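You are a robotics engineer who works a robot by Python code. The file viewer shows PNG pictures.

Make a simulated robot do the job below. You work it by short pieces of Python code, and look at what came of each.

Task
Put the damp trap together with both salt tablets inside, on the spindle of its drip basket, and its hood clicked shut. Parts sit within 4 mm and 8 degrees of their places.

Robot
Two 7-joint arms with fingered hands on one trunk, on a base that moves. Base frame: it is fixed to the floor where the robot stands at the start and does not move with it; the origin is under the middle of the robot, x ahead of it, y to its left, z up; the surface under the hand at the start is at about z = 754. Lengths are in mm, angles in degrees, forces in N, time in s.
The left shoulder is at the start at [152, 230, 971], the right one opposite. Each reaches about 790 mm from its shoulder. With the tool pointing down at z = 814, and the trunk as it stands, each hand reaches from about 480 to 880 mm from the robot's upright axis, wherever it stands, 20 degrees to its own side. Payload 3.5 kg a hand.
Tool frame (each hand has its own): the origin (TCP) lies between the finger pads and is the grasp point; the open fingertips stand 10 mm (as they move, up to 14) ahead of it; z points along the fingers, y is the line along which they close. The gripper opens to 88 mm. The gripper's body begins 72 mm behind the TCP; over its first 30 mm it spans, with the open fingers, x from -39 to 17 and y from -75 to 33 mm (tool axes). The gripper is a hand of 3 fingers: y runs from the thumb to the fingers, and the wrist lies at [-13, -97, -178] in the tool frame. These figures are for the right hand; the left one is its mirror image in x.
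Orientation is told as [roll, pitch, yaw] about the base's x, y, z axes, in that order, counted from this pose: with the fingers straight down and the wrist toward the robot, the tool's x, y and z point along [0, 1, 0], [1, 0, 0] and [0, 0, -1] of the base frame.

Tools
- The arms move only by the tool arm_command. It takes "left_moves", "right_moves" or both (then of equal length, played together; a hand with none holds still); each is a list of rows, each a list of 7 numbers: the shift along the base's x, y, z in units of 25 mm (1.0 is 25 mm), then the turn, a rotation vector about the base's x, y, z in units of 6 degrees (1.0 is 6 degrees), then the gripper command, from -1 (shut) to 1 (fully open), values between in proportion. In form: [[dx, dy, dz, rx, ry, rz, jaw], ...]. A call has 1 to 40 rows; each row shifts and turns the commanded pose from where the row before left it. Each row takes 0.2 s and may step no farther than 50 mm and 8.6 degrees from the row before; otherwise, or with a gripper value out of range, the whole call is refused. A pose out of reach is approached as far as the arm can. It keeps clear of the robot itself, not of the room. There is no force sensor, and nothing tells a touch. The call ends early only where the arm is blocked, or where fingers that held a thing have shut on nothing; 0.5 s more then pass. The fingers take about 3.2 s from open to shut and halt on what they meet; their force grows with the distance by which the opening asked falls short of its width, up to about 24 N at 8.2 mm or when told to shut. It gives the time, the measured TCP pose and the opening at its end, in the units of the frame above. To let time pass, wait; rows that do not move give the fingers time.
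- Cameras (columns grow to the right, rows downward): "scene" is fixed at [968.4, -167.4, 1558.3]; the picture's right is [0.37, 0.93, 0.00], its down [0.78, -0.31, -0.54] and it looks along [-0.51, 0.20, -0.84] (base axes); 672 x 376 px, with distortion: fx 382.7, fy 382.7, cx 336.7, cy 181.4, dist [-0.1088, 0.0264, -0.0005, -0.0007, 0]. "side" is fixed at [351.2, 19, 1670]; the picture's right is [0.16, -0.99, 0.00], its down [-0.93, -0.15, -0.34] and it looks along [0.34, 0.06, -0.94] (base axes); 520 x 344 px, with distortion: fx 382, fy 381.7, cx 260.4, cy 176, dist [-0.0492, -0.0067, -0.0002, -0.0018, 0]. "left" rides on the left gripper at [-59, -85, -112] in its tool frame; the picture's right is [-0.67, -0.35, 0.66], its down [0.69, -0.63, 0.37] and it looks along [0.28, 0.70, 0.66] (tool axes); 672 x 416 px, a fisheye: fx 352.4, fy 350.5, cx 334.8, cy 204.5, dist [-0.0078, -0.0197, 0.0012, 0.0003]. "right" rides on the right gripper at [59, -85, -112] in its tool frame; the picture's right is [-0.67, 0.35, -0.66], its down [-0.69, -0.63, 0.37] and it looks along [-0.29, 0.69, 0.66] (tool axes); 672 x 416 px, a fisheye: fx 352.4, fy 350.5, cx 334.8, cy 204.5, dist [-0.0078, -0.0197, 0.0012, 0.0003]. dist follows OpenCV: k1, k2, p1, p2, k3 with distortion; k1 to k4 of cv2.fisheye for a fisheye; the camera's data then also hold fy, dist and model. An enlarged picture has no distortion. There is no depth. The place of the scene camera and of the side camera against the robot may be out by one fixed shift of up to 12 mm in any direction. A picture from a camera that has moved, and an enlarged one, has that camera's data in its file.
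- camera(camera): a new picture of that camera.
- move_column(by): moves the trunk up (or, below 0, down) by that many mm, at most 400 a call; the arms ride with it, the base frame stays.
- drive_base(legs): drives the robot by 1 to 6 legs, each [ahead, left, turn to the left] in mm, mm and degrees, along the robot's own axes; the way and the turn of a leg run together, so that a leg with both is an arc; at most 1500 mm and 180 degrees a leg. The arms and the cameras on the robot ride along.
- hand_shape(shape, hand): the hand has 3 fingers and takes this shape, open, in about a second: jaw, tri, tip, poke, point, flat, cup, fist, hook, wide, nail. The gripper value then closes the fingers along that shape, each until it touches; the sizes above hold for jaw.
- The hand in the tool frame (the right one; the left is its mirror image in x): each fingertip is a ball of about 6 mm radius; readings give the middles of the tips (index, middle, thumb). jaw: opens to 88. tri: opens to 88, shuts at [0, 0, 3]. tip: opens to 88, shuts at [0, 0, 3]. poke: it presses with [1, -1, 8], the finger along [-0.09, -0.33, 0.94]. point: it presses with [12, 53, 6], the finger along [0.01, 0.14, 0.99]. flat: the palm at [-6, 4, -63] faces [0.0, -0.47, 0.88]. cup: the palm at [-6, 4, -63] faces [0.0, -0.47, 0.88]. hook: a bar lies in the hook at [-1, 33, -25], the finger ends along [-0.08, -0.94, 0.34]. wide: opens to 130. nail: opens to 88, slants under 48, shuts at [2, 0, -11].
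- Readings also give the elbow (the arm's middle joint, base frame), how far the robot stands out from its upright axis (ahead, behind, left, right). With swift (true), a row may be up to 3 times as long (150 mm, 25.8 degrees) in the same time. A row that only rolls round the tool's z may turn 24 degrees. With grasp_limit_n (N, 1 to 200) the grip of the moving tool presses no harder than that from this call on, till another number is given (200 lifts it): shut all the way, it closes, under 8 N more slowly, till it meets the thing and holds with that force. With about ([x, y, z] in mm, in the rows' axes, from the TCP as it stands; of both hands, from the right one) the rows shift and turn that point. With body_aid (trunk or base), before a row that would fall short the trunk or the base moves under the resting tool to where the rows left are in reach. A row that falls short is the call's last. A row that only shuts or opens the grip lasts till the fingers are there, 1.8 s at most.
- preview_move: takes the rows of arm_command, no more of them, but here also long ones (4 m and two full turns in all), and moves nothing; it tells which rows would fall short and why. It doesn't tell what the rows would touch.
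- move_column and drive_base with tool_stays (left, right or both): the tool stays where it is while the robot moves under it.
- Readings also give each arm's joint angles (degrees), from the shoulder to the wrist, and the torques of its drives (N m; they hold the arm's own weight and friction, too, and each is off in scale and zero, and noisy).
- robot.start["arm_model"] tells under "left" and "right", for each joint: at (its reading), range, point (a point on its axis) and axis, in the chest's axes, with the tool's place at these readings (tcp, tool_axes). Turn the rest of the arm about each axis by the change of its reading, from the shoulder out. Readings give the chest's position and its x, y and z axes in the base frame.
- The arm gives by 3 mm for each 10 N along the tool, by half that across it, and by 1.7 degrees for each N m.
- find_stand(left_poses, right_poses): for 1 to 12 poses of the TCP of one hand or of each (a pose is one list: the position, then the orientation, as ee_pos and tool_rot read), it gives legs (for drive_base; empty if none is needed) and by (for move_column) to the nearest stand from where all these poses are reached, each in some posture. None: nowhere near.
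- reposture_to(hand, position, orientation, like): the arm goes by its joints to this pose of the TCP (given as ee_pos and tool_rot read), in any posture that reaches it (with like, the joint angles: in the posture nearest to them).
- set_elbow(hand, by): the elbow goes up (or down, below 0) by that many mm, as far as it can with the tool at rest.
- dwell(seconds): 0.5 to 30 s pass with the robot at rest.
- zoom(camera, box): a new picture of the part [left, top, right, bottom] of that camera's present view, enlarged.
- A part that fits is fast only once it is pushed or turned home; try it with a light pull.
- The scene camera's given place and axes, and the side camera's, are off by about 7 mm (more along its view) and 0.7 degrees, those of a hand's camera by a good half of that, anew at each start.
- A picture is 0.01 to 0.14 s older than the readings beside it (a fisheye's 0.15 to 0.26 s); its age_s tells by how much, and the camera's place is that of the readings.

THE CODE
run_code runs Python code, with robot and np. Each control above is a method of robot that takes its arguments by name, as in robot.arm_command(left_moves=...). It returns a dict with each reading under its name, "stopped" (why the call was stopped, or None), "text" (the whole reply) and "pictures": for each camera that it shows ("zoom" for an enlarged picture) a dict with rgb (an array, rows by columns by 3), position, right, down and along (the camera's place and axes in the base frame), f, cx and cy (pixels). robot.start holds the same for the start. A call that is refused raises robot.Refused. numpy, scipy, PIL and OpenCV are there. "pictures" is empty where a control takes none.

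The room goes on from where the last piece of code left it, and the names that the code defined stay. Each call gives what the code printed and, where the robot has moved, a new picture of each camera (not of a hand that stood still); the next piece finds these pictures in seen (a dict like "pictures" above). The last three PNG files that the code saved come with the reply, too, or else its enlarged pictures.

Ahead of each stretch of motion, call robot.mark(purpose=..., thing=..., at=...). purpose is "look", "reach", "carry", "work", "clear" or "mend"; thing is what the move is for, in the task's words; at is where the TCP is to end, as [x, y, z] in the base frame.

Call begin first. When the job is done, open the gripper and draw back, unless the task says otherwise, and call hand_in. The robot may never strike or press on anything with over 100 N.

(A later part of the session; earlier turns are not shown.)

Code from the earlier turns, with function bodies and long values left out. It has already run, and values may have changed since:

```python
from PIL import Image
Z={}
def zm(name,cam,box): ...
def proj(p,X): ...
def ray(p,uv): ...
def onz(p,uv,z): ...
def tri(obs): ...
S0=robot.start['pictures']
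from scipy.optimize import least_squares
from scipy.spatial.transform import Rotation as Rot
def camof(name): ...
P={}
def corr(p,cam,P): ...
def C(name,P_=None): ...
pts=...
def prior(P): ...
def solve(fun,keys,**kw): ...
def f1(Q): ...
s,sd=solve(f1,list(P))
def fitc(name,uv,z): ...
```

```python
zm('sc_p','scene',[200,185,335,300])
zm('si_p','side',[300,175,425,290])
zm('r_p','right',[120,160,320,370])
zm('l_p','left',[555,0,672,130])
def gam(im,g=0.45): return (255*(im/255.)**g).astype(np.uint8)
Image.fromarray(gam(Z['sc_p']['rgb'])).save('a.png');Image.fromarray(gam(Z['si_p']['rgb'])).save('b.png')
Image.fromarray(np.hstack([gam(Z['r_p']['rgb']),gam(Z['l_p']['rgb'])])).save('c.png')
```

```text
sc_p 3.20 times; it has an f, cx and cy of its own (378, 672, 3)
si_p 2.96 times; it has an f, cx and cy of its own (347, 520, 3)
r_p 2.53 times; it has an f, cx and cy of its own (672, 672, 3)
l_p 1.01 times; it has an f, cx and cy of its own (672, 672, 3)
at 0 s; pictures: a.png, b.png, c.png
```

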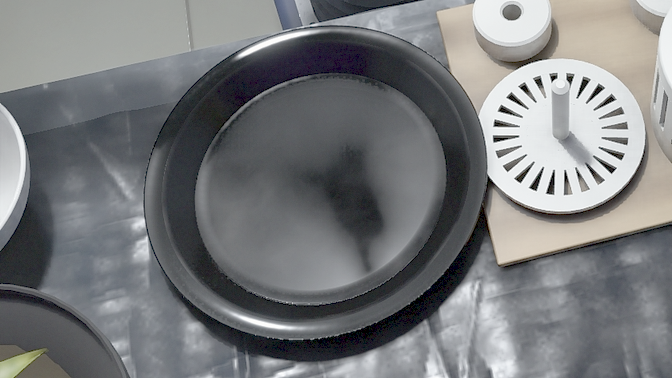

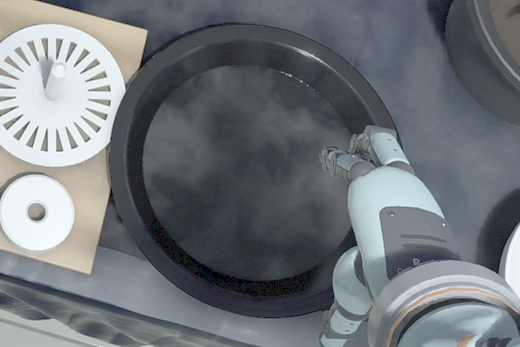

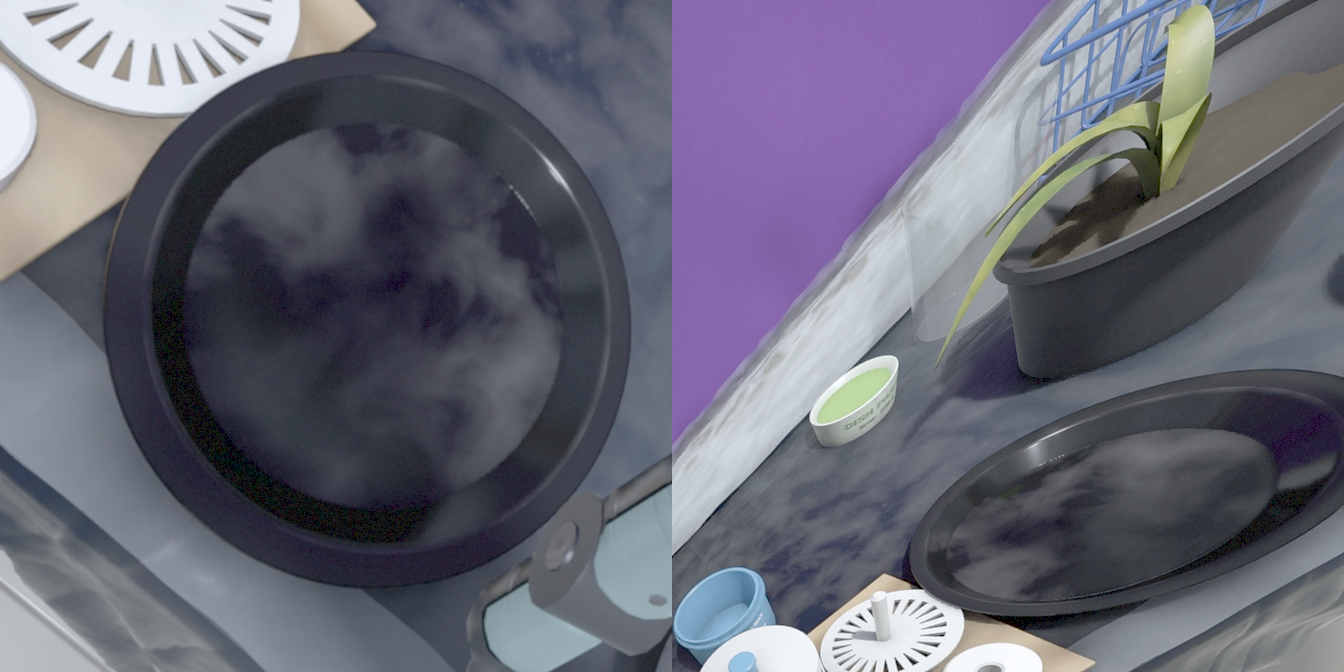

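```python
for z in (765,770,775,780,785):
    print(z,fitc('sc_p',[(144,205),(335,27),(487,160),(300,339),(200,76),(450,75)],z),fitc('si_p',[(109,165),(235,24),(265,317),(143,65),(380,100)],z),fitc('r_p',[(104,315),(365,51),(631,315),(370,587),(188,117)],z))
    # basket/plate edge crossings
    for n,uv in (('sc_b',[(175,153),(187,205),(191,255)]),('si_b',[(399,168),(378,215),(366,272)]),('r_b',[(438,565),(505,517),(585,482)]),('l_b',[(250,275),(285,299),(322,313)])):
        print('   ',n,np.round(onz(C(n),uv,z)[:,:2],1).tolist())
print('leaf tip',tri([(C('0_scene'),(246,318)),(C('0_side'),(403,149)),(C('l_p'),(263,370))]))
zm('l_ov','left',[590,72,622,108]); zm('r_ov','right',[140,165,195,208]); zm('sc_ov','scene',[298,212,330,248])
```

```text
765 [ 582.2 -196.1  119.1] [ 585.6 -194.8  119.2] [ 586.8 -196.7  120.2]
    sc_b [[581.7, -75.0], [604.4, -78.1], [624.6, -83.5]]
    si_b [[627.0, -83.9], [605.9, -77.8], [581.6, -75.8]]
    r_b [[580.8, -76.0], [604.9, -77.5], [631.0, -84.3]]
    l_b [[628.2, -84.1], [603.6, -77.4], [584.4, -76.1]]
770 [ 584.7 -195.9  118.3] [ 584.3 -193.6  118.6] [ 584.3 -195.7  118.7]
    sc_b [[584.2, -75.6], [606.7, -78.6], [626.8, -84.0]]
    si_b [[625.5, -83.4], [604.5, -77.2], [580.3, -75.3]]
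    r_b [[578.3, -76.6], [602.2, -78.0], [627.9, -84.8]]
    l_b [[625.3, -81.1], [601.0, -74.4], [581.9, -73.1]]
775 [ 587.2 -195.7  117.6] [ 583.  -192.4  117.9] [ 581.8 -194.7  117.1]
    sc_b [[586.7, -76.2], [609.1, -79.1], [629.1, -84.5]]
    si_b [[624.0, -82.8], [603.1, -76.7], [579.0, -74.7]]
    r_b [[575.9, -77.2], [599.4, -78.6], [624.8, -85.2]]
    l_b [[622.3, -78.0], [598.3, -71.4], [579.5, -70.1]]
780 [ 589.7 -195.5  116.8] [ 581.7 -191.3  117.2] [ 579.3 -193.6  115.5]
    sc_b [[589.2, -76.7], [611.5, -79.7], [631.3, -85.1]]
    si_b [[622.4, -82.3], [601.7, -76.2], [577.8, -74.2]]
    r_b [[573.5, -77.7], [596.6, -79.1], [621.7, -85.7]]
    l_b [[619.4, -74.9], [595.7, -68.4], [577.1, -67.1]]
785 [ 592.2 -195.3  116.1] [ 580.4 -190.1  116.6] [ 576.7 -192.6  113.9]
    sc_b [[591.7, -77.3], [613.8, -80.2], [633.5, -85.6]]
    si_b [[620.9, -81.7], [600.2, -75.7], [576.5, -73.7]]
    r_b [[571.0, -78.3], [593.9, -79.6], [618.6, -86.1]]
    l_b [[616.5, -71.8], [593.0, -65.3], [574.7, -64.1]]
leaf tip (array([ 771.6, -257.4,  848.4]), [array([-2.3, -2.5,  1. ]), array([1.6, 0.6, 0.7]), array([ 0.7,  2. , -1.7])])
l_ov 7.11 times; it has an f, cx and cy of its own (672, 672, 3)
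r_ov 7.11 times; it has an f, cx and cy of its own (672, 672, 3)
sc_ov 10.43 times; it has an f, cx and cy of its own (378, 672, 3)
at 0 s; pictures: 029_zoom.png, 030_zoom.png, 031_zoom.png
```

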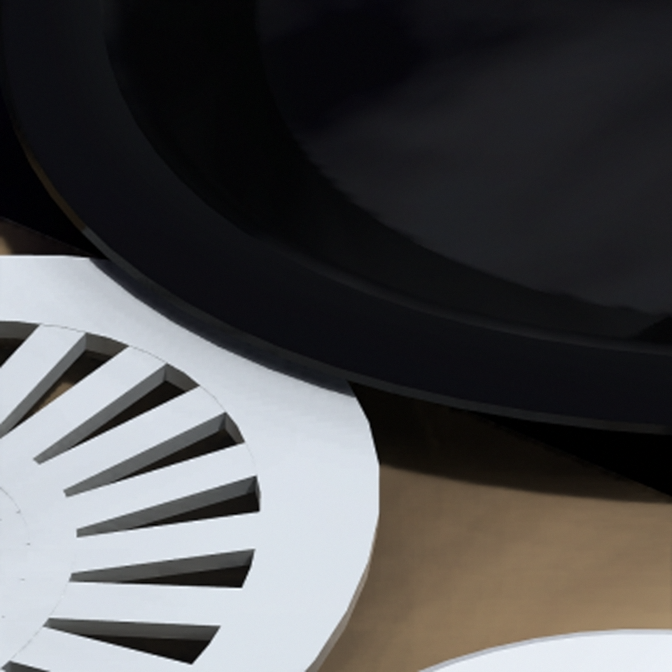

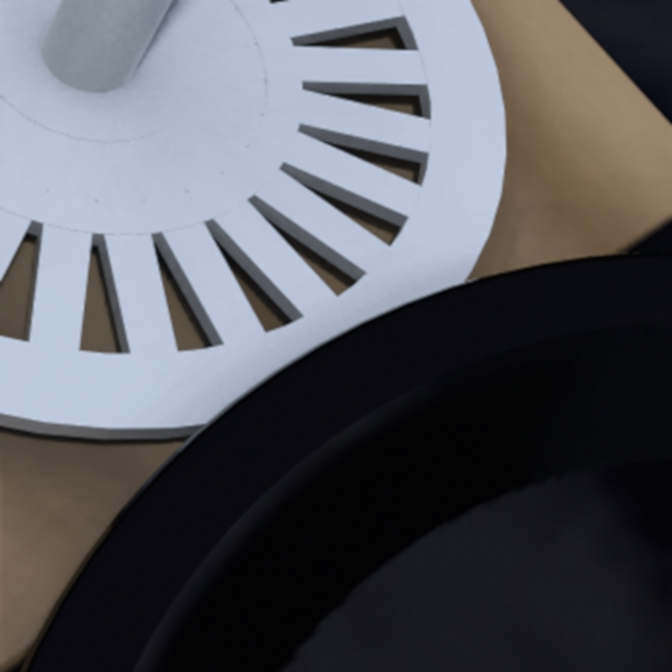

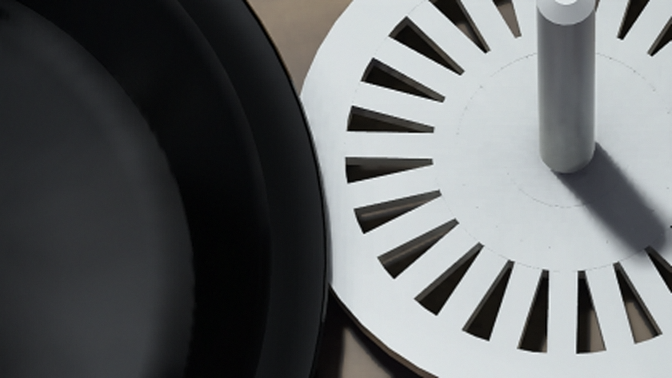

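```python
def fit_rz(c,obs,r0,z0,fixr=False):
    def f(x):
        r=r0 if fixr else x[1]
        return np.concatenate([np.linalg.norm(onz(C(n),uv,x[0])[:,:2]-c,axis=1)-r for n,uv in obs])
    s=least_squares(f,[z0,r0]); return np.round(s.x,1),np.round(s.fun,1)
tub=np.array([800.2,48.8]); tl=np.array([P['tlx'],P['tly']]); tr=np.array([P['trx'],P['try']]); bk=np.array([616,-24.6]); hd=np.array([643.4,104.9])
print('tub rim out',fit_rz(tub,[('sc_tub',[(187,150),(310,25),(470,180),(350,302)]),('si_tub',[(140,140),(265,29),(393,140),(265,256)])],61,820))
print('tub flange',fit_rz(tub,[('sc_tub',[(175,160),(477,190),(350,317)]),('si_tub',[(130,150),(401,155)]),('r_tub',[(175,225),(490,500)]),('l_tub',[(511,262),(180,544)])],65,810))
print('tub bottom',fit_rz(tub,[('sc_tub',[(320,345),(230,312)]),('si_tub',[(260,317),(180,286),(350,280)]),('r_tub',[(410,606),(250,548),(142,420)])],60,754))
print('tabR shoulder',fit_rz(tr,[('r_t',[(122,320),(350,161),(590,325),(360,489)]),('sc_t',[(51,218),(237,210),(145,295)])],30,776))
print('tabR bottom',fit_rz(tr,[('r_t',[(350,530)]),('sc_t',[(150,331)]),('l_b',[(375,516)])],30,756,True))
print('tabL bottom',fit_rz(tl,[('r_tl',[(410,504)]),('l_tl',[(320,529)])],30,756,True))
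print('tabR hole',fit_rz(tr,[('r_t',[(314,321),(428,322),(371,281),(371,362)]),('sc_t',[(121,214),(167,214),(144,194),(144,234)])],7,776))
print('tabR hole chamfer',fit_rz(tr,[('r_t',[(299,316),(443,317),(371,265),(371,367)]),('sc_t',[(115,210),(173,210),(144,186)])],9,778))
print('spindle base',fit_rz(bk,[('r_b',[(360,362),(385,381),(403,373)]),('sc_b',[(313,190),(328,200),(343,190)])],6,766))
print('spindle shoulder',fit_rz(bk,[('r_b',[(420,234),(447,256),(475,237)]),('sc_b',[(310,102),(327,116),(343,102)])],6,832))
print('hood bottom',fit_rz(hd,[('sc_h',[(330,348),(250,325)]),('l_h',[(280,603),(450,548),(533,420)]),('r_h',[(450,575),(300,531)])],64.7,756,True))
print('knob cap',fit_rz(hd,[('sc_h',[(319,118),(380,118),(350,91)]),('si_h',[(227,126),(286,126),(256,98)]),('l_h',[(164,285),(261,260),(225,230)])],14,871))
print('knob foot',fit_rz(hd,[('sc_h',[(346,159),(323,145)]),('si_h',[(258,163)]),('l_h',[(225,334),(269,295)]),('r_h',[(447,327),(401,297)])],11,845))
print('board corner',tri([(C('l_b'),(590,418)),(C('si_t'),(499,335)),(C('0_right'),(93,261))]))
print('board corner2',tri([(C('l_b'),(174,242)),(C('si_b'),(443,43)),(C('r_p'),(376,24)),(C('sc_p'),(498,264))]))
```

```text
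tub rim out (array([821. ,  61.1]), array([ 0.4,  0.5, -0.5, -0.2, -0.3,  0. , -0.3,  0.2]))
tub flange (array([811.8,  65.7]), array([ 0.4, -0.1, -0.9,  0.1, -0.1, -0.1, -0.5,  0.8,  0.4]))
tub bottom (array([748.8,  61.5]), array([ 0.3, -0.3,  0.4, -0.3, -0.4,  0.3, -0.4,  0.4]))
tabR shoulder (array([776.8,  29.4]), array([-0.3,  0.1,  0.3,  0.1, -0.4,  0.2,  0.1]))
tabR bottom (array([755.4,  30. ]), array([-0.3,  0.2, -0. ]))
tabL bottom (array([754.7,  30. ]), array([-0. ,  0.1]))
tabR hole (array([776.8,   7.3]), array([-0.4,  0.2, -0. ,  0.1, -0.3,  0.2,  0.1,  0.1]))
tabR hole chamfer (array([779. ,   9.1]), array([-0.3,  0.2,  0.1,  0. , -0.3,  0.4, -0.1]))
spindle base (array([765.3,   6. ]), array([-1. , -0.1,  0.1,  0.2,  0.6,  0.2]))
spindle shoulder (array([832.6,   6.2]), array([-0. ,  0.4,  0.4,  0.2, -0.3, -0.7]))
hood bottom (array([752.7,  64.7]), array([ 0.9,  1.4,  0.5, -2.1, -0.2, -0.9,  0.9]))
knob cap (array([871.9,  14.4]), array([ 0.2, -0.3, -0.2, -0.3, -0. ,  0.2,  0.6, -0.1, -0.1]))
knob foot (array([851.8,  10.9]), array([ 0.6,  0.2,  0.7, -0. , -0.5, -0.3, -0.7]))
board corner (array([479.5, -74.9, 752.3]), [array([-0.9, -0. , -0.2]), array([-0.5,  0.2, -0.1]), array([ 1.4, -0.2,  0.3])])
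board corner2 (array([688.3, -98.2, 752.8]), [array([-0.7, -0. , -0.4]), array([0.3, 0.7, 0. ]), array([ 0.6, -0.1,  0.4]), array([-0.2, -0.6,  0. ])])
at 0 s; pictures: none, as the robot has not moved
```

```python
def fs(**k):
    try:
        r=robot.find_stand(**k); print(r['text'])
    except robot.Refused as e: print('ref',e)
R_all=[[616,-25,825,0,0,20],[651,-24,825,0,0,20],[800,49,905,0,0,20],[516,-25,775,0,0,45],[535,95,775,0,0,75],[800,49,930,0,0,30],[800,49,845,0,0,30],[643,105,865,0,0,30],[800,49,1025,0,0,30]]
fs(right_poses=R_all)
L_all=[[616,-25,825,0,0,-20],[651,-24,825,0,0,-20],[800,49,905,0,0,-20],[516,-25,775,0,0,-45],[535,95,775,0,0,-75],[800,49,930,0,0,-20],[800,49,845,0,0,-20],[643,105,865,0,0,-20],[800,49,1025,0,0,-20]]
fs(left_poses=L_all)
fs(right_poses=[R_all[i] for i in (0,1,2,3,5,6)],left_poses=[L_all[i] for i in (4,5,6,7,8)])
for p in R_all: print(p,end=' R '); fs(right_poses=[p])
for p in L_all: print(p,end=' L '); fs(left_poses=[p])
```

```text
legs: [[225.0, 0.0, 0.0]]
by: 100.0
legs: [[150.0, 0.0, 0.0]]
by: 0.0
legs: [[225.0, 0.0, 0.0]]
by: 100.0
[616, -25, 825, 0, 0, 20] R legs: []
by: 0.0
[651, -24, 825, 0, 0, 20] R legs: []
by: 0.0
[800, 49, 905, 0, 0, 20] R legs: [[150.0, 75.0, 0.0]]
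by: 0.0
[516, -25, 775, 0, 0, 45] R legs: []
by: 0.0
[535, 95, 775, 0, 0, 75] R legs: []
by: 0.0
[800, 49, 930, 0, 0, 30] R legs: [[150.0, 75.0, 0.0]]
by: 0.0
[800, 49, 845, 0, 0, 30] R legs: [[150.0, 75.0, 0.0]]
by: 0.0
[643, 105, 865, 0, 0, 30] R legs: [[0.0, 75.0, 0.0]]
by: 0.0
[800, 49, 1025, 0, 0, 30] R legs: [[225.0, 0.0, 0.0]]
by: 0.0
[616, -25, 825, 0, 0, -20] L legs: []
by: 0.0
[651, -24, 825, 0, 0, -20] L legs: []
by: 0.0
[800, 49, 905, 0, 0, -20] L legs: [[150.0, 0.0, 0.0]]
by: 0.0
[516, -25, 775, 0, 0, -45] L legs: []
by: 0.0
[535, 95, 775, 0, 0, -75] L legs: []
by: 0.0
[800, 49, 930, 0, 0, -20] L legs: [[150.0, 0.0, 0.0]]
by: 0.0
[800, 49, 845, 0, 0, -20] L legs: [[150.0, 0.0, 0.0]]
by: 0.0
[643, 105, 865, 0, 0, -20] L legs: []
by: 0.0
[800, 49, 1025, 0, 0, -20] L legs: [[150.0, -75.0, 0.0]]
by: 0.0
at 0 s; pictures: scene, side
```

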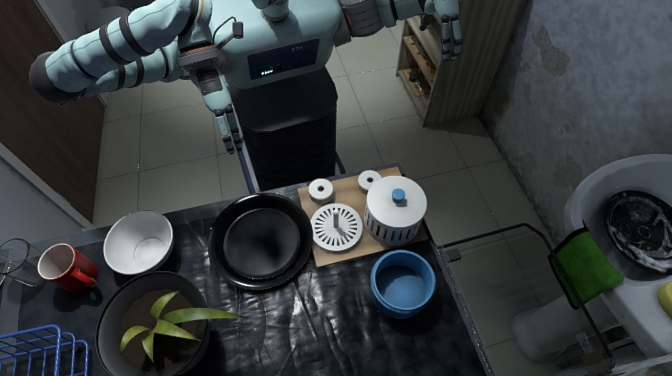

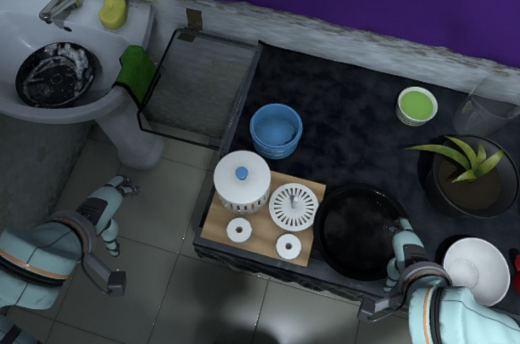

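```python
zm('sc_rob','scene',[180,0,420,210])
zm('l_under','left',[500,200,672,416])
zm('si_fl','side',[150,200,420,344])
Image.fromarray(gam(Z['sc_rob']['rgb'],.5)).resize((1344,756),Image.LANCZOS).save('a.png');Image.fromarray(gam(S0['left']['rgb'][130:,400:],.6)).resize((272*3,286*3),Image.LANCZOS).save('b.png');Image.fromarray(gam(Z['si_fl']['rgb'],.6)).resize((1040,694),Image.LANCZOS).save('c.png')
```

```text
sc_rob 1.73 times; it has an f, cx and cy of its own (378, 672, 3)
l_under 0.88 times; it has an f, cx and cy of its own (672, 672, 3)
si_fl 1.89 times; it has an f, cx and cy of its own (347, 520, 3)
at 0 s; pictures: a.png, b.png, c.png
```

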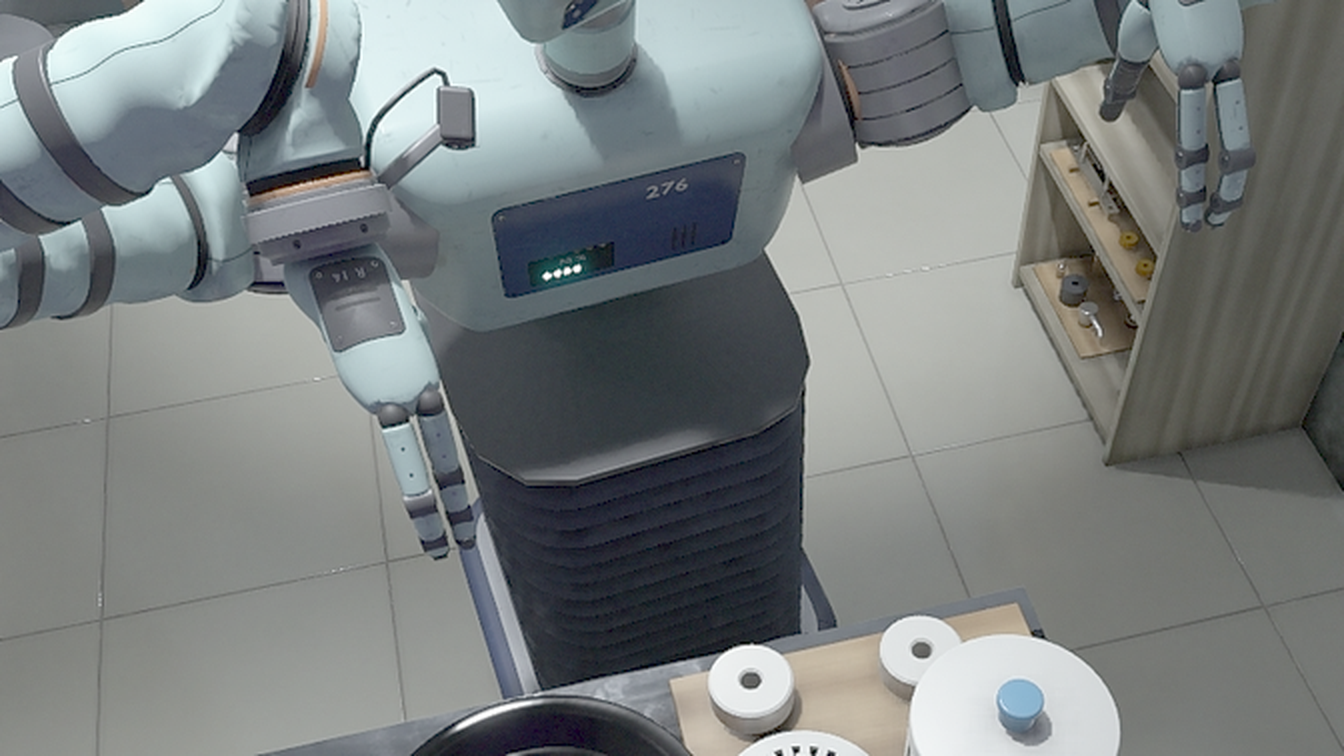

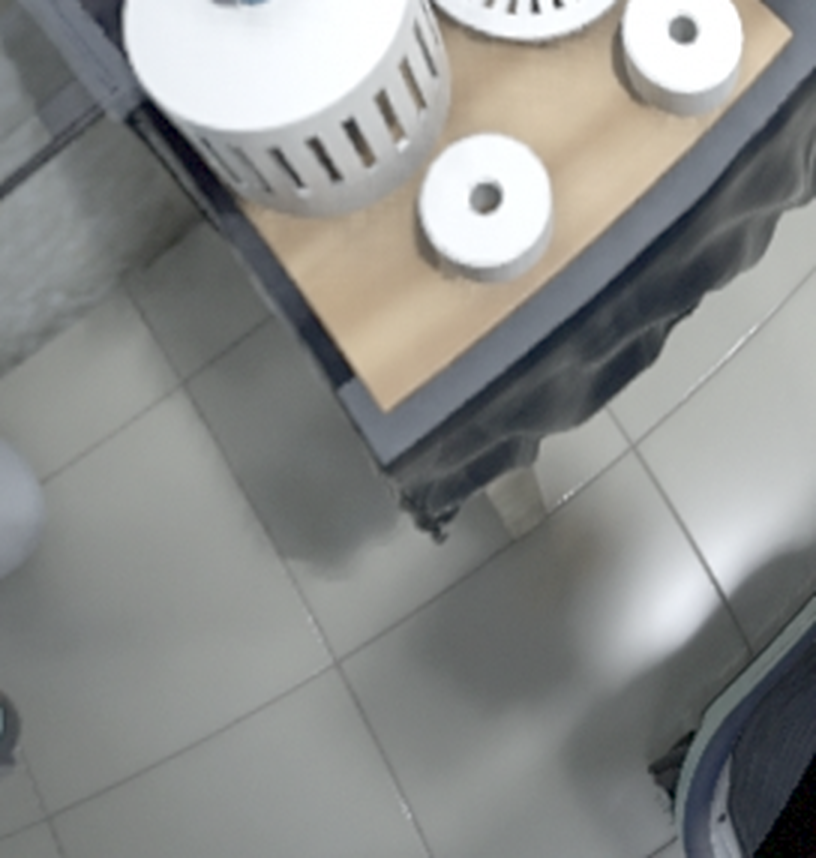

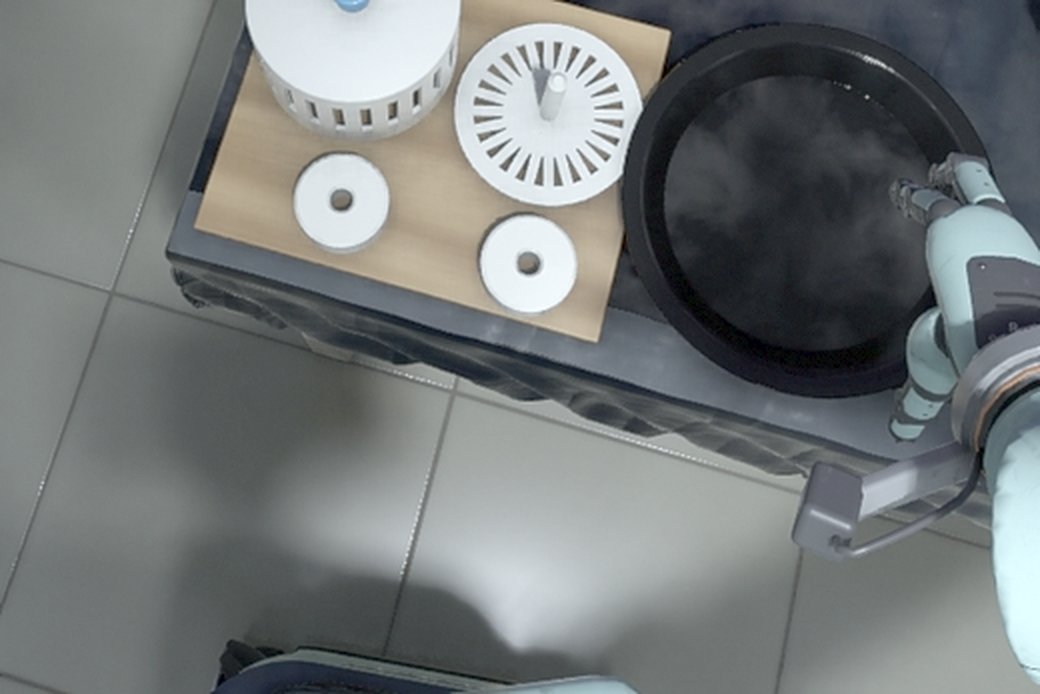

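```python
print('leg foot', onz(C('0_left'),[(400+520/3,130+540/3),(400+548/3,130+515/3)],0), onz(C('si_fl'),[(310/2,345/2),(355/2,360/2)],0))
print('table edge',onz(C('si_fl'),[(166/2,251/2),(600/2,375/2),(890/2,460/2)],750))
for z in (550,600,650): print('cloth',z,onz(C('si_fl'),[(190/2,308/2),(530/2,402/2),(640/2,437/2),(790/2,478/2)],z).round().tolist(), onz(C('0_left'),[(400+440/3,130+540/3)],z).round())
for z in (50,100,150,200): print('base front',z,onz(C('si_fl'),[(300/2,647/2),(480/2,680/2),(230/2,642/2)],z).round().tolist(), onz(C('0_left'),[(400+815/3,130+598/3),(400+705/3,130+715/3),(400+650/3,130+770/3)],z).round().tolist())
for z in (600,650,700,750,800): print('column top',z,onz(C('sc_rob'),[(578/2,483/2),(768/2,426/2),(480/2,457/2),(809/2,362/2)],z).round().tolist())
for z in (800,850,900,950): print('chest',z,onz(C('sc_rob'),[(505/2,297/2),(733/2,238/2),(492/2,213/2),(745/2,152/2)],z).round().tolist())
```

```text
leg foot [[509.04545487 162.94891627   0.        ]
 [507.85282031 122.42223178   0.        ]] [[526.63355545 169.10136488   0.        ]
 [518.83519558 116.07635194   0.        ]]
table edge [[ 489.84432334  200.97534201  750.        ]
 [ 459.69439147  -79.4570893   750.        ]
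 [ 439.24466489 -258.20957524  750.        ]]
cloth 550 [[481.0, 214.0, 550.0], [455.0, -51.0, 550.0], [444.0, -135.0, 550.0], [434.0, -247.0, 550.0]] [[481. 210. 550.]]
cloth 600 [[475.0, 205.0, 600.0], [451.0, -48.0, 600.0], [440.0, -128.0, 600.0], [430.0, -235.0, 600.0]] [[473. 209. 600.]]
cloth 650 [[469.0, 196.0, 650.0], [446.0, -45.0, 650.0], [436.0, -121.0, 650.0], [426.0, -223.0, 650.0]] [[464. 207. 650.]]
base front 50 [[223.0, 116.0, 50.0], [224.0, -69.0, 50.0], [216.0, 188.0, 50.0]] [[211.0, -46.0, 50.0], [210.0, 114.0, 50.0], [206.0, 190.0, 50.0]]
base front 100 [[227.0, 113.0, 100.0], [228.0, -67.0, 100.0], [220.0, 183.0, 100.0]] [[218.0, -36.0, 100.0], [217.0, 117.0, 100.0], [213.0, 190.0, 100.0]]
base front 150 [[231.0, 110.0, 150.0], [232.0, -64.0, 150.0], [225.0, 177.0, 150.0]] [[225.0, -26.0, 150.0], [224.0, 120.0, 150.0], [221.0, 189.0, 150.0]]
base front 200 [[235.0, 107.0, 200.0], [236.0, -62.0, 200.0], [229.0, 172.0, 200.0]] [[232.0, -16.0, 200.0], [231.0, 123.0, 200.0], [228.0, 189.0, 200.0]]
column top 600 [[148.0, -71.0, 600.0], [146.0, 120.0, 600.0], [84.0, -149.0, 600.0], [80.0, 188.0, 600.0]]
column top 650 [[192.0, -76.0, 650.0], [190.0, 105.0, 650.0], [130.0, -150.0, 650.0], [127.0, 170.0, 650.0]]
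column top 700 [[235.0, -81.0, 700.0], [233.0, 90.0, 700.0], [177.0, -151.0, 700.0], [174.0, 151.0, 700.0]]
column top 750 [[279.0, -86.0, 750.0], [277.0, 76.0, 750.0], [224.0, -151.0, 750.0], [221.0, 133.0, 750.0]]
column top 800 [[322.0, -90.0, 800.0], [320.0, 61.0, 800.0], [271.0, -152.0, 800.0], [268.0, 115.0, 800.0]]
chest 800 [[108.0, -92.0, 800.0], [108.0, 108.0, 800.0], [2.0, -76.0, 800.0], [3.0, 156.0, 800.0]]
chest 850 [[166.0, -96.0, 850.0], [166.0, 90.0, 850.0], [66.0, -82.0, 850.0], [67.0, 135.0, 850.0]]
chest 900 [[223.0, -101.0, 900.0], [223.0, 72.0, 900.0], [131.0, -88.0, 900.0], [132.0, 114.0, 900.0]]
chest 950 [[281.0, -106.0, 950.0], [281.0, 54.0, 950.0], [195.0, -94.0, 950.0], [196.0, 93.0, 950.0]]
at 0 s; pictures: none, as the robot has not moved
```

```python
AM=robot.start['arm_model']
R0=np.array([[0,1,0],[1,0,0],[0,0,-1.]]).T
def Rtool(rpy): return Rot.from_euler('xyz',rpy,degrees=True).as_matrix()@R0
def fk(h,q):
    m=AM[h]; R=np.eye(3); t=np.zeros(3); ps=[]
    for i in range(7):
        p=np.array(m['point'][i]); a=np.array(m['axis'][i]); ps.append(R@p+t)
        Ri=Rot.from_rotvec(a/np.linalg.norm(a)*np.radians(q[i]-m['at'][i])).as_matrix()
        t=t+R@(p-Ri@p); R=R@Ri
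    return R@np.array(m['tcp'])+t, R@np.array(m['tool_axes']).T, ps
Rc=np.array(robot.start['chest axes']).T; pc0=np.array(robot.start['chest position'])
def ik(h,pos,rpy,q0,pc,w=0.02):
    m=AM[h]; lo,hi=np.array(m['range']).T
    pt=Rc.T@(np.array(pos)-pc); Rt=Rc.T@Rtool(rpy)
    def f(q):
        p,R,_=fk(h,q); return np.r_[p-pt,300*Rot.from_matrix(R@Rt.T).as_rotvec(),w*(q-q0)]
    s=least_squares(f,np.clip(q0,lo+1,hi-1),bounds=(lo,hi))
    el=Rc@fk(h,s.x)[2][3]+pc
    return s.x,np.linalg.norm(s.fun[:6]),el,np.minimum(s.x-lo,hi-s.x).min()
pc=pc0+[155,0,0]
for h,L in (('right',R_all),('left',L_all)):
    q=np.array(AM[h]['at'])
    print(h,(Rc@fk(h,q)[0]+pc0).round())
    for p in L:
        q,e,el,mg=ik(h,p[:3],p[3:],q,pc); print(p,q.round(),round(e,1),el.round(),round(mg))
```

```text
right [ 478. -178. 1034.]
[616, -25, 825, 0, 0, 20] [ 112.   54.  -71.  135. -151.  104. -124.] 0.0 [ 583. -352. 1008.] 9
[651, -24, 825, 0, 0, 20] [ 111.   54.  -71.  129. -149.  100. -129.] 0.0 [ 583. -356. 1002.] 15
[800, 49, 905, 0, 0, 20] [ 120.   36.  -68.   82. -138.   93. -154.] 0.0 [ 604. -256. 1026.] 18
[516, -25, 775, 0, 0, 45] [  86.   43.  -55.  144. -164.  116. -154.] 31.6 [ 578. -339.  871.] 0
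[535, 95, 775, 0, 0, 75] [  92.   30.  -59.  126. -148.   92. -172.] 0.0 [ 596. -267.  871.] 0
[800, 49, 930, 0, 0, 30] [ 115.   34.  -55.   79. -142.   99. -172.] 0.0 [ 608. -253. 1005.] 0
[800, 49, 845, 0, 0, 30] [ 105.   34.  -57.   84. -147.   92. -166.] 0.0 [ 610. -264.  950.] 6
[643, 105, 865, 0, 0, 30] [ 113.   29.  -61.  109. -155.  111. -145.] 0.0 [ 611. -231.  981.] 9
[800, 49, 1025, 0, 0, 30] [ 141.   38.  -82.   66. -106.   84. -172.] 0.1 [ 567. -240. 1126.] 0
left [ 456.  243. 1092.]
[616, -25, 825, 0, 0, -20] [ 107.   40.  -64.  128.   98. -119.  127.] 0.0 [605. 295. 966.] 16
[651, -24, 825, 0, 0, -20] [ 104.   41.  -61.  122.   95. -116.  118.] 0.0 [603. 301. 952.] 22
[800, 49, 905, 0, 0, -20] [ 104.   46.  -47.   93.   97. -107.   78.] 0.0 [596. 329. 966.] 51
[516, -25, 775, 0, 0, -45] [  81.   29.  -54.  144.   94. -135.  114.] 0.2 [575. 279. 821.] 0
[535, 95, 775, 0, 0, -75] [  49.   21.   -6.  144.  140. -164.   72.] 6.6 [459. 308. 700.] 0
[800, 49, 930, 0, 0, -20] [  93.   17.   -8.   90.   91. -153.   83.] 0.0 [598. 217. 875.] 11
[800, 49, 845, 0, 0, -20] [  81.   17.  -12.   96.   76. -137.   71.] 0.0 [574. 234. 814.] 27
[643, 105, 865, 0, 0, -20] [  83.   53.  -29.  135.  113. -135.  111.] 0.0 [555. 396. 895.] 9
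[800, 49, 1025, 0, 0, -20] [ 112.   34.  -27.   79.  106. -137.   83.] 0.0 [608. 265. 998.] 27
at 0 s; pictures: none, as the robot has not moved
```

```python
import time
t0=time.time()
for z in (790,900,1000,1100,1200):
    lo,hi=550,950; last=None
    for i in range(6):
        m=(lo+hi)/2
        r=robot.find_stand(right_poses=[[m,-220,z,0,0,0]])
        if r.get('legs')==[]: lo=m; last=r['by']
        else: hi=m
    print(z,lo,last,round(time.time()-t0,1))
print(r.keys())
```

```text
790 725.0 0.0 1.8
900 712.5 0.0 3.4
1000 675.0 0.0 5.0
1100 631.25 100.0 6.7
1200 593.75 200.0 8.5
dict_keys(['stopped', 'text', 'legs', 'by', 'pictures'])
at 0 s; pictures: scene, side
```

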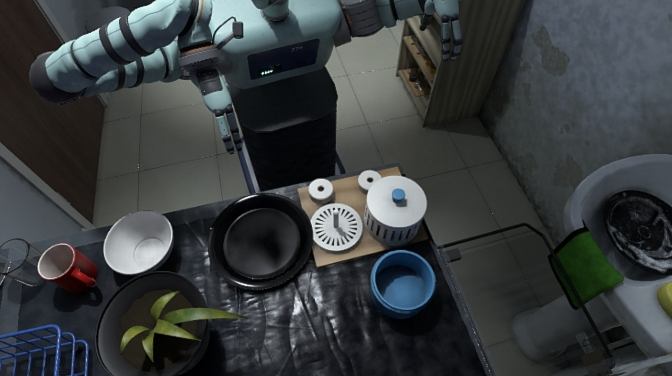

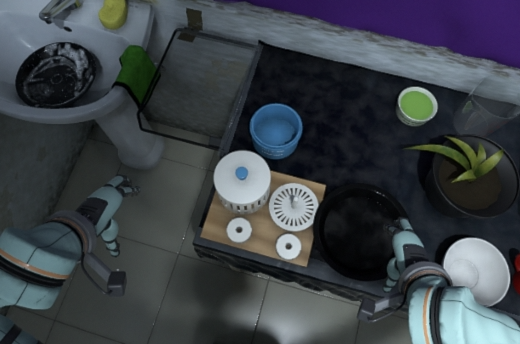

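```python
def rows_via(start,wps,step=45,astep=7):
    rows=[];idx=[]; p=np.array(start,float)
    for w in wps:
        w=np.array(w,float); d=w-p
        rows.append([*(d[:3]/25),0,0,d[3]/6,1]); p=w
    return rows
def prev(h,wps,off):
    st=list(robot.start[h+'_ee_pos'])+[0]
    w=[np.array(x)-[off[0],off[1],0,0] for x in wps]
    try:
        r=robot.preview_move(**{h+'_moves':rows_via(st,w)}); return r
    except robot.Refused as e: return {'text':'REF '+str(e)}
WR=[[616,-25,900,10],[616,-25,825,10],[651,-24,825,10],[680,0,910,10],[800,49,910,10],[800,49,882,10],[800,49,930,10],[516,-25,850,60],[516,-25,773,60],[516,-25,850,60],[800,49,925,10],[800,49,843,10],[800,49,925,10],[535,95,900,60],[535,95,773,60],[535,95,900,60],[800,49,925,10]]
WL=[[616,-25,900,-30],[616,-25,825,-30],[651,-24,825,-30],[680,0,910,-30],[800,49,910,-30],[800,49,882,-30],[800,49,930,-30],[516,-25,850,-75],[516,-25,773,-75],[516,-25,850,-75],[800,49,925,-30],[800,49,843,-30],[800,49,925,-30],[535,95,900,-75],[535,95,773,-75],[535,95,900,-75],[800,49,925,-30]]
for off in ((100,0),(125,0),(150,0),(150,50),(125,50),(125,100)):
    r=prev('right',WR,off); print(off,'R',r['text'])
    r=prev('left',WL,off); print(off,'L',r['text'])
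print(r)
```

```text
(100, 0) R every row is in reach
right fingertips at the last pose, as now bent (base frame): [[747.0, 63.0, 924.0], [751.0, 49.0, 923.0], [651.0, 41.0, 925.0]]
(100, 0) L every row is in reach
left fingertips at the last pose, as now bent (base frame): [[738.0, 19.0, 924.0], [746.0, 31.0, 923.0], [655.0, 73.0, 925.0]]
(125, 0) R every row is in reach
right fingertips at the last pose, as now bent (base frame): [[722.0, 63.0, 924.0], [726.0, 49.0, 923.0], [626.0, 41.0, 925.0]]
(125, 0) L every row is in reach
left fingertips at the last pose, as now bent (base frame): [[713.0, 19.0, 924.0], [721.0, 31.0, 923.0], [630.0, 73.0, 925.0]]
(150, 0) R right hand would fall short: row 8, 9, 10 (row 8: joint 4 at its end (1 is at the shoulder); short by 16.0 mm and 3.0 degrees; another posture of the arm reaches the last pose; with body_aid the robot looks for a place from which the rows are in reach)
right fingertips at the last pose, as now bent (base frame): [[697.0, 63.0, 924.0], [701.0, 49.0, 923.0], [601.0, 41.0, 925.0]]
(150, 0) L every row is in reach
left fingertips at the last pose, as now bent (base frame): [[688.0, 19.0, 924.0], [696.0, 31.0, 923.0], [605.0, 73.0, 925.0]]
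(150, 50) R right hand would fall short: row 8, 9, 10 (row 8: joint 4 at its end (1 is at the shoulder); short by 41.0 mm and 7.0 degrees; another posture of the arm reaches the last pose; with body_aid the robot looks for a place from which the rows are in reach)
right fingertips at the last pose, as now bent (base frame): [[697.0, 13.0, 924.0], [701.0, -1.0, 923.0], [601.0, -9.0, 925.0]]
(150, 50) L every row is in reach
left fingertips at the last pose, as now bent (base frame): [[688.0, -31.0, 924.0], [696.0, -19.0, 923.0], [605.0, 23.0, 925.0]]
(125, 50) R right hand would fall short: row 8, 9, 10 (row 8: joint 4, 7 at its end (1 is at the shoulder); short by 12.0 mm and 2.0 degrees; another posture of the arm reaches the last pose; with body_aid the robot looks for a place from which the rows are in reach)
right fingertips at the last pose, as now bent (base frame): [[722.0, 13.0, 924.0], [726.0, -1.0, 923.0], [626.0, -9.0, 925.0]]
(125, 50) L every row is in reach
left fingertips at the last pose, as now bent (base frame): [[713.0, -31.0, 924.0], [721.0, -19.0, 923.0], [630.0, 23.0, 925.0]]
(125, 100) R right hand would fall short: row 8, 9, 10 (row 8: joint 4, 7 at its end (1 is at the shoulder); short by 25.0 mm and 4.0 degrees; another posture of the arm reaches the last pose; with body_aid the robot looks for a place from which the rows are in reach)
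right fingertips at the last pose, as now bent (base frame): [[722.0, -37.0, 924.0], [726.0, -51.0, 923.0], [626.0, -59.0, 925.0]]
(125, 100) L every row is in reach
left fingertips at the last pose, as now bent (base frame): [[713.0, -81.0, 924.0], [721.0, -69.0, 923.0], [630.0, -27.0, 925.0]]
{'stopped': None, 'text': 'every row is in reach\nleft fingertips at the last pose, as now bent (base frame): [[713.0, -81.0, 924.0], [721.0, -69.0, 923.0], [630.0, -27.0, 925.0]]', 'every row is in reach': '', 'left fingertips at the last pose, as now bent (base frame)': [[713.0, -81.0, 924.0], [721.0, -69.0, 923.0], [630.0, -27.0, 925.0]], 'pictures': {}}
at 0 s; pictures: scene, side
```

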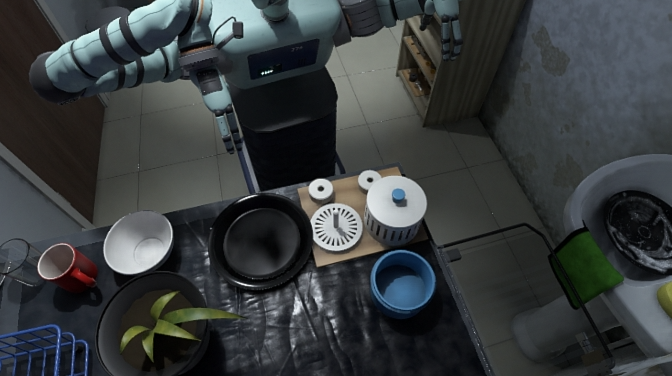

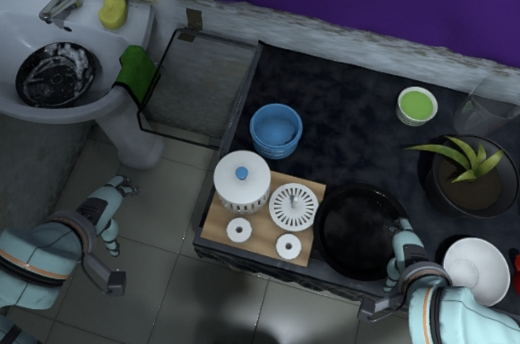

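```python
def ik_e(h,pos,yaw,q0,pc,ez):
    m=AM[h]; lo,hi=np.array(m['range']).T
    pt=Rc.T@(np.array(pos)-pc); Rt=Rc.T@Rtool([0,0,yaw])
    def f(q):
        p,R,ps=fk(h,q); return np.r_[p-pt,300*Rot.from_matrix(R@Rt.T).as_rotvec(),0.3*((Rc@ps[3]+pc)[2]-ez)]
    s=least_squares(f,q0,max_nfev=40)
    mg=np.minimum(s.x-lo,hi-s.x)
    return s.x,np.linalg.norm(s.fun),Rc@fk(h,s.x)[2][3]+pc,mg.min(),mg.argmin()+1
pc=pc0+[125,0,0]
for h,q0,L in (('left',[107,40,-64,128,98,-119,127],[([616,-25,825],-30),([800,49,845],-25),([800,49,1020],-25),([516,-25,773],-45),([516,-25,773],-60),([535,95,773],-50),([535,95,773],-70),([643,105,865],-25)]),
               ('right',[112,54,-71,135,-151,104,-124],[([616,-25,825],10),([800,49,845],10),([800,49,1020],10),([516,-25,773],45),([516,-25,773],60),([535,95,773],60),([643,105,865],20)])):
    for pos,yaw in L:
        print(h,pos,yaw)
        for ez in (880,970,1060):
            q,e,el,mg,j=ik_e(h,pos,yaw,np.array(q0,float),pc,ez); print('    ',q.round(),round(e,1),el.round(),round(mg),j)
```

```text
left [616, -25, 825] -30
     [  91.   34.  -47.  123.   95. -125.  105.] 0.0 [564. 293. 880.] 21 4
     [ 107.   45.  -65.  123.   91. -101.  103.] 0.0 [569. 318. 970.] 21 4
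     [126.  50. -86. 124.  88. -79. 103.] 0.0 [ 554.  316. 1060.] 20 4
left [800, 49, 845] -25
     [  89.   34.  -32.   87.   83. -109.   63.] 0.0 [563. 297. 880.] 55 6
     [105.  49. -61.  88.  92. -85.  64.] 0.0 [563. 337. 970.] 56 4
     [126.  53. -94.  88. 100. -60.  61.] 0.0 [ 549.  331. 1060.] 44 1
left [800, 49, 1020] -25
     [ 108.    6.   14.   73.  116. -201.  106.] 21.2 [568. 146. 946.] -37 6
     [ 109.   21.   -8.   70.   91. -144.   69.] 0.0 [581. 210. 970.] 20 6
     [ 124.   45.  -55.   71.  111. -104.   61.] 0.0 [ 559.  297. 1060.] 46 1
left [516, -25, 773] -45
     [  90.   38.  -61.  140.   86. -112.  104.] 0.0 [560. 311. 880.] 4 4
     [108.  45. -77. 141.  80. -93. 107.] 0.0 [570. 316. 970.] 3 4
     [127.  46. -95. 141.  72. -74. 112.] 0.0 [ 559.  298. 1060.] 3 4
left [516, -25, 773] -60
     [ 89.  42. -58. 138.  85. -97.  79.] 0.0 [553. 334. 880.] 6 4
     [106.  49. -76. 139.  79. -77.  83.] 0.0 [562. 340. 970.] 5 4
     [127.  51. -97. 139.  70. -58.  89.] 0.0 [ 552.  320. 1060.] 5 4
left [535, 95, 773] -50
     [ 70.  66. -40. 148.  89. -92.  70.] 0.0 [470. 455. 880.] -4 4
     [ 92.  77. -66. 149.  80. -72.  72.] 0.0 [474. 464. 970.] -5 4
     [ 125.   78. -104.  149.   67.  -53.   79.] 0.0 [ 474.  443. 1060.] -5 4
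left [535, 95, 773] -70
     [ 67.  67. -37. 142. 100. -82.  39.] 0.0 [460. 464. 880.] 2 4
     [ 90.  79. -64. 143.  94. -59.  36.] 0.0 [464. 473. 970.] 1 4
     [ 125.   81. -105.  143.   84.  -38.   37.] 0.0 [ 464.  451. 1060.] 1 4
left [643, 105, 865] -25
     [  80.   51.  -26.  128.  108. -129.   96.] 0.0 [525. 391. 880.] 16 4
     [  95.   67.  -48.  129.  102. -101.   89.] 0.0 [508. 430. 970.] 15 4
     [122.  76. -80. 130.  97. -77.  85.] 0.0 [ 483.  434. 1060.] 14 4
right [616, -25, 825] 10
     [  89.   38.  -46.  128. -192.  148. -163.] 0.0 [ 560. -311.  880.] -28 5
     [ 105.   49.  -64.  129. -162.  120. -131.] 0.0 [ 563. -337.  970.] 2 5
     [ 125.   53.  -85.  129. -144.   96. -111.] 0.0 [ 547. -335. 1060.] 15 4
right [800, 49, 845] 10
     [  96.   14.  -30.   74. -195.  120. -180.] 0.0 [ 566. -186.  880.] -31 5
     [ 111.   29.  -63.   75. -154.   98. -151.] 0.0 [ 581. -233.  970.] 10 5
     [ 130.   33.  -94.   76. -122.   73. -133.] 0.0 [ 567. -228. 1060.] 39 7
right [800, 49, 1020] 10
     [ 116.   -7.   15.   61. -247.  140. -222.] 28.7 [539. -78. 967.] -83 5
     [ 119.   -6.   16.   56. -245.  138. -220.] 4.4 [539. -79. 983.] -81 5
     [ 128.   25.  -51.   55. -157.  115. -174.] 0.0 [ 563. -188. 1060.] -2 7
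right [516, -25, 773] 45
     [  85.   49.  -56.  147. -163.  108. -151.] 0.0 [ 538. -369.  880.] -3 4
     [ 104.   56.  -75.  147. -154.   89. -131.] 0.0 [ 546. -375.  970.] -3 4
     [ 126.   58.  -97.  147. -150.   70. -111.] 0.0 [ 539. -355. 1060.] -3 4
right [516, -25, 773] 60
     [  82.   53.  -53.  144. -149.   94. -163.] 0.0 [ 526. -390.  880.] 0 4
     [ 102.   61.  -73.  145. -142.   74. -145.] 0.0 [ 533. -397.  970.] -1 4
     [ 125.   62.  -99.  145. -140.   54. -126.] 0.0 [ 527. -376. 1060.] -1 4
right [535, 95, 773] 60
     [  94.   30.  -61.  124. -156.   97. -160.] 0.0 [ 569. -264.  880.] 8 5
     [ 110.   36.  -77.  125. -144.   77. -141.] 0.0 [ 579. -270.  970.] 19 4
     [ 129.   38.  -95.  125. -136.   57. -122.] 0.0 [ 566. -252. 1060.] 19 4
right [643, 105, 865] 20
     [  97.   13.  -41.  102. -202.  147. -180.] 0.0 [ 565. -177.  880.] -38 5
     [ 111.   26.  -59.  103. -164.  119. -146.] 0.0 [ 581. -217.  970.] 0 5
     [ 129.   33.  -79.  103. -138.   94. -125.] 0.0 [ 567. -227. 1060.] 26 5
at 0 s; pictures: none, as the robot has not moved
```

```python
WL=[[616,-25,900,-30],[616,-25,825,-30],[651,-24,825,-30],[680,0,910,-30],[800,49,910,-25],[800,49,882,-25],[800,49,930,-25],[516,-25,850,-50],[516,-25,773,-50],[516,-25,850,-50],[800,49,925,-25],[800,49,843,-25],[800,49,925,-25],[535,95,900,-70],[535,95,773,-70],[535,95,900,-70],[800,49,925,-25],[643,105,865,-25],[700,90,1025,-25],[800,49,1025,-25],[800,49,915,-25]]
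print(prev('left',WL,(108,0))['text'])
robot.mark(purpose='reach',thing='drip basket',at=[568,244,1089])
r=robot.drive_base(legs=[[108,0,0]]); print(r['text']); last=r
```

```text
every row is in reach
left fingertips at the last pose, as now bent (base frame): [[733.0, 23.0, 914.0], [739.0, 35.0, 913.0], [645.0, 69.0, 915.0]]
time_s: 1.8
left_ee_pos: [565.9, 242.7, 1089.9]
left_tool_rot: [-0.1, 0.1, -0.1]
left_width: 87.7
left_shape: jaw
left_fingertips: [[-4.7, 49.4, 2.2], [8.0, 49.7, 2.4], [-0.6, -50.1, 0.5]]
left_joint angles: [134.6, 90.5, -51.6, 115.1, 152.5, -135.4, 109.2]
left_joint torques: [8.62, -0.61, 4.44, -2.53, -0.51, 0.04, 0.01]
left_elbow: [385.2, 474.5, 1098.0]
right_ee_pos: [586.4, -179.2, 1031.0]
right_tool_rot: [0.0, 0.0, -0.1]
right_width: 87.8
right_shape: jaw
right_fingertips: [[5.6, 49.5, 2.1], [-9.2, 49.8, 2.7], [0.1, -50.0, 1.0]]
right_joint angles: [136.1, 83.2, -62.7, 122.5, -124.6, 120.5, -150.0]
right_joint torques: [6.92, -0.12, 3.87, -2.82, -0.37, -0.38, -0.03]
right_elbow: [414.7, -451.6, 1107.7]
trunk travel left (down, up): [-61.0, 393.0]
robot x, y, heading: [106.3, -2.4, -0.2]
stands out: [545.0, 246.0, 543.0, 514.0]
chest position: [197.7, 0.8, 961.9]
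chest axes: [[0.9176, -0.0017, -0.3974], [0.0018, 1.0, -0.0002], [0.3974, -0.0005, 0.9177]]
at 2 s; pictures: scene, right, left, side
```

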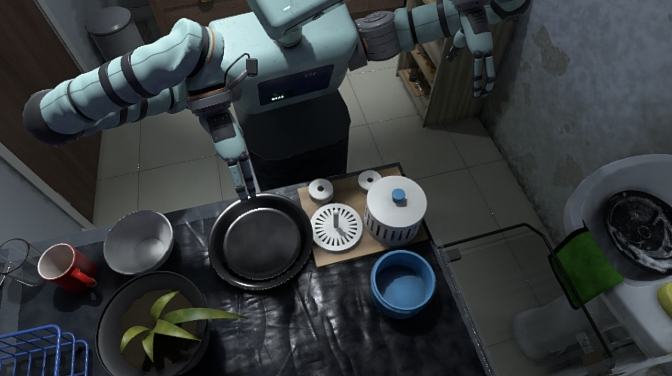

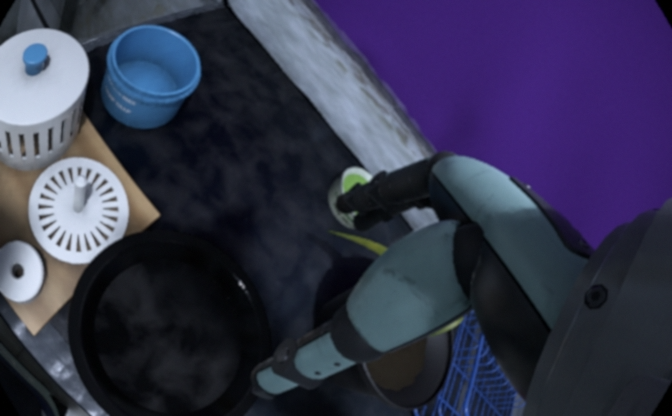

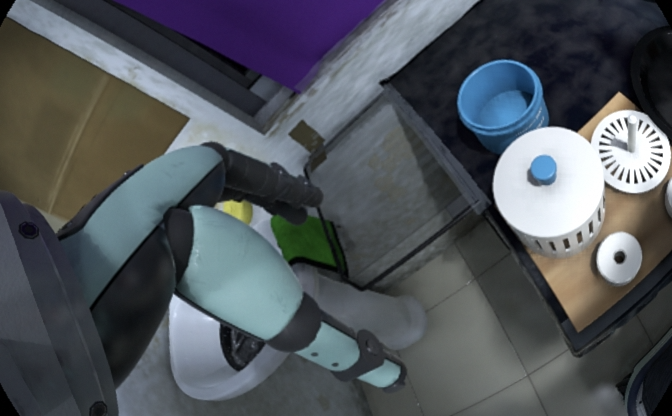

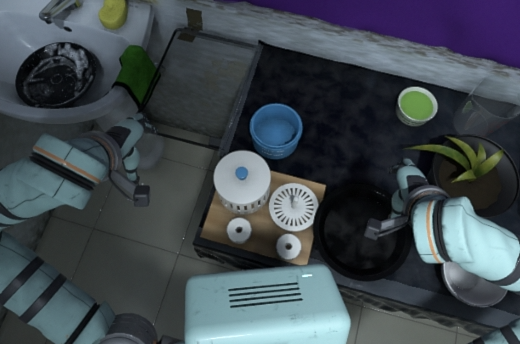

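```python
zm('l_1tub','left',[450,52,555,160]); zm('l_1h','left',[485,120,615,265]); zm('l_1b','left',[588,105,672,197]); zm('l_1tl','left',[590,226,648,292])
zm('r_1tub','right',[95,18,208,135]); zm('r_1b','right',[24,150,135,270]); zm('r_1h','right',[0,25,95,130])
from scipy.interpolate import PchipInterpolator
CMD={'left':np.array([*last['left_ee_pos'],last['left_tool_rot'][2],88.])}
def plan(h,wps,v=32,w=6,rnd=25,acc=12,endv=None):
    """waypoints [x,y,z,yaw,opening]; corners rounded, eased"""
    W=[CMD[h].copy()]+[np.array(x,float) for x in wps]
    def dist(a,b): return max(np.linalg.norm(a[:3]-b[:3]),abs(a[3]-b[3])*v/w,1e-6)
    pts=[W[0]]
    rn=rnd if hasattr(rnd,'__len__') else [rnd]*(len(W)-2)
    for i in range(1,len(W)-1):
        a,b,c=W[i-1],W[i],W[i+1]
        p=b+(a-b)*min(.5,rn[i-1]/dist(a,b)); q=b+(c-b)*min(.5,rn[i-1]/dist(b,c))
        for t in np.linspace(0,1,12): pts.append((1-t)**2*p+2*t*(1-t)*b+t*t*q)
    pts.append(W[-1]); pts=np.array(pts)
    s=np.r_[0,np.cumsum([dist(a,b) for a,b in zip(pts[:-1],pts[1:])])]
    n=1
    while True:
        k=np.arange(n); st=np.minimum(np.minimum((k+.7)*acc,(n-k-.5)*acc*.8),v)
        if st.sum()>=s[-1]: break
        n+=1
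    u=np.cumsum(st)/st.sum()*s[-1]
    return np.stack([np.interp(u,s,pts[:,j]) for j in range(5)],1)
def torows(h,T):
    D=np.diff(np.vstack([CMD[h],T]),axis=0)
    return [[*(d[:3]/25),0,0,d[3]/6,float(np.clip(t[4]/44-1,-1,1))] for d,t in zip(D,T)]
def show(r,h='left'):
    print('t',r['time_s'],'stopped',r['stopped'],'cmd',CMD[h].round(1))
    for k in ('ee_pos','tool_rot','width','fingertips','joint angles','joint torques','elbow'): print('  ',k,r[h+'_'+k])
    print('   chest',r['chest position'])
def go(wps,h='left',kw={},**k):
    global last
    T=plan(h,wps,**k); rows=torows(h,T)
    pv=robot.preview_move(**{h+'_moves':rows})
    if 'every row is in reach' not in pv['text']: print(pv['text']); raise RuntimeError('reach')
    last=robot.arm_command(**{h+'_moves':rows},**kw); CMD[h]=T[-1].copy(); show(last,h)
    if last['stopped']: print(last['text']); raise RuntimeError('stopped')
    return last
def grip(op,h='left',n=1,**kw):
    global last
    last=robot.arm_command(**{h+'_moves':[[0,0,0,0,0,0,float(np.clip(op/44-1,-1,1))]]*n},**kw); CMD[h][4]=op; show(last,h); return last
robot.mark(purpose='reach',thing='drip basket',at=[616,-25,824])
go([[612,-15,935,-30,46],[615,-26,870,-30,44]],v=40,rnd=50)
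```

```text
l_1tub 4.20 times; it has an f, cx and cy of its own (672, 672, 3)
l_1h 3.08 times; it has an f, cx and cy of its own (672, 672, 3)
l_1b 2.72 times; it has an f, cx and cy of its own (672, 672, 3)
l_1tl 4.44 times; it has an f, cx and cy of its own (672, 672, 3)
r_1tub 3.36 times; it has an f, cx and cy of its own (672, 672, 3)
r_1b 2.96 times; it has an f, cx and cy of its own (672, 672, 3)
r_1h 1.01 times; it has an f, cx and cy of its own (672, 672, 3)
t 5.5 stopped None cmd [615. -26. 870. -30.  44.]
   ee_pos [614.7, -25.9, 871.8]
   tool_rot [0.0, -0.1, -30.1]
   width 44.5
   fingertips [[-4.9, 27.5, 3.0], [9.9, 28.1, 4.0], [0.1, -29.6, 2.2]]
   joint angles [105.8, 42.8, -54.3, 118.7, 99.8, -111.2, 100.7]
   joint torques [18.02, 2.14, 6.5, -0.18, -0.42, -0.03, 0.1]
   elbow [547.7, 310.0, 971.0]
   chest [198.8, -1.1, 962.6]
at 5 s; pictures: scene, left, side, 108_zoom.png, 109_zoom.png, 110_zoom.png
```

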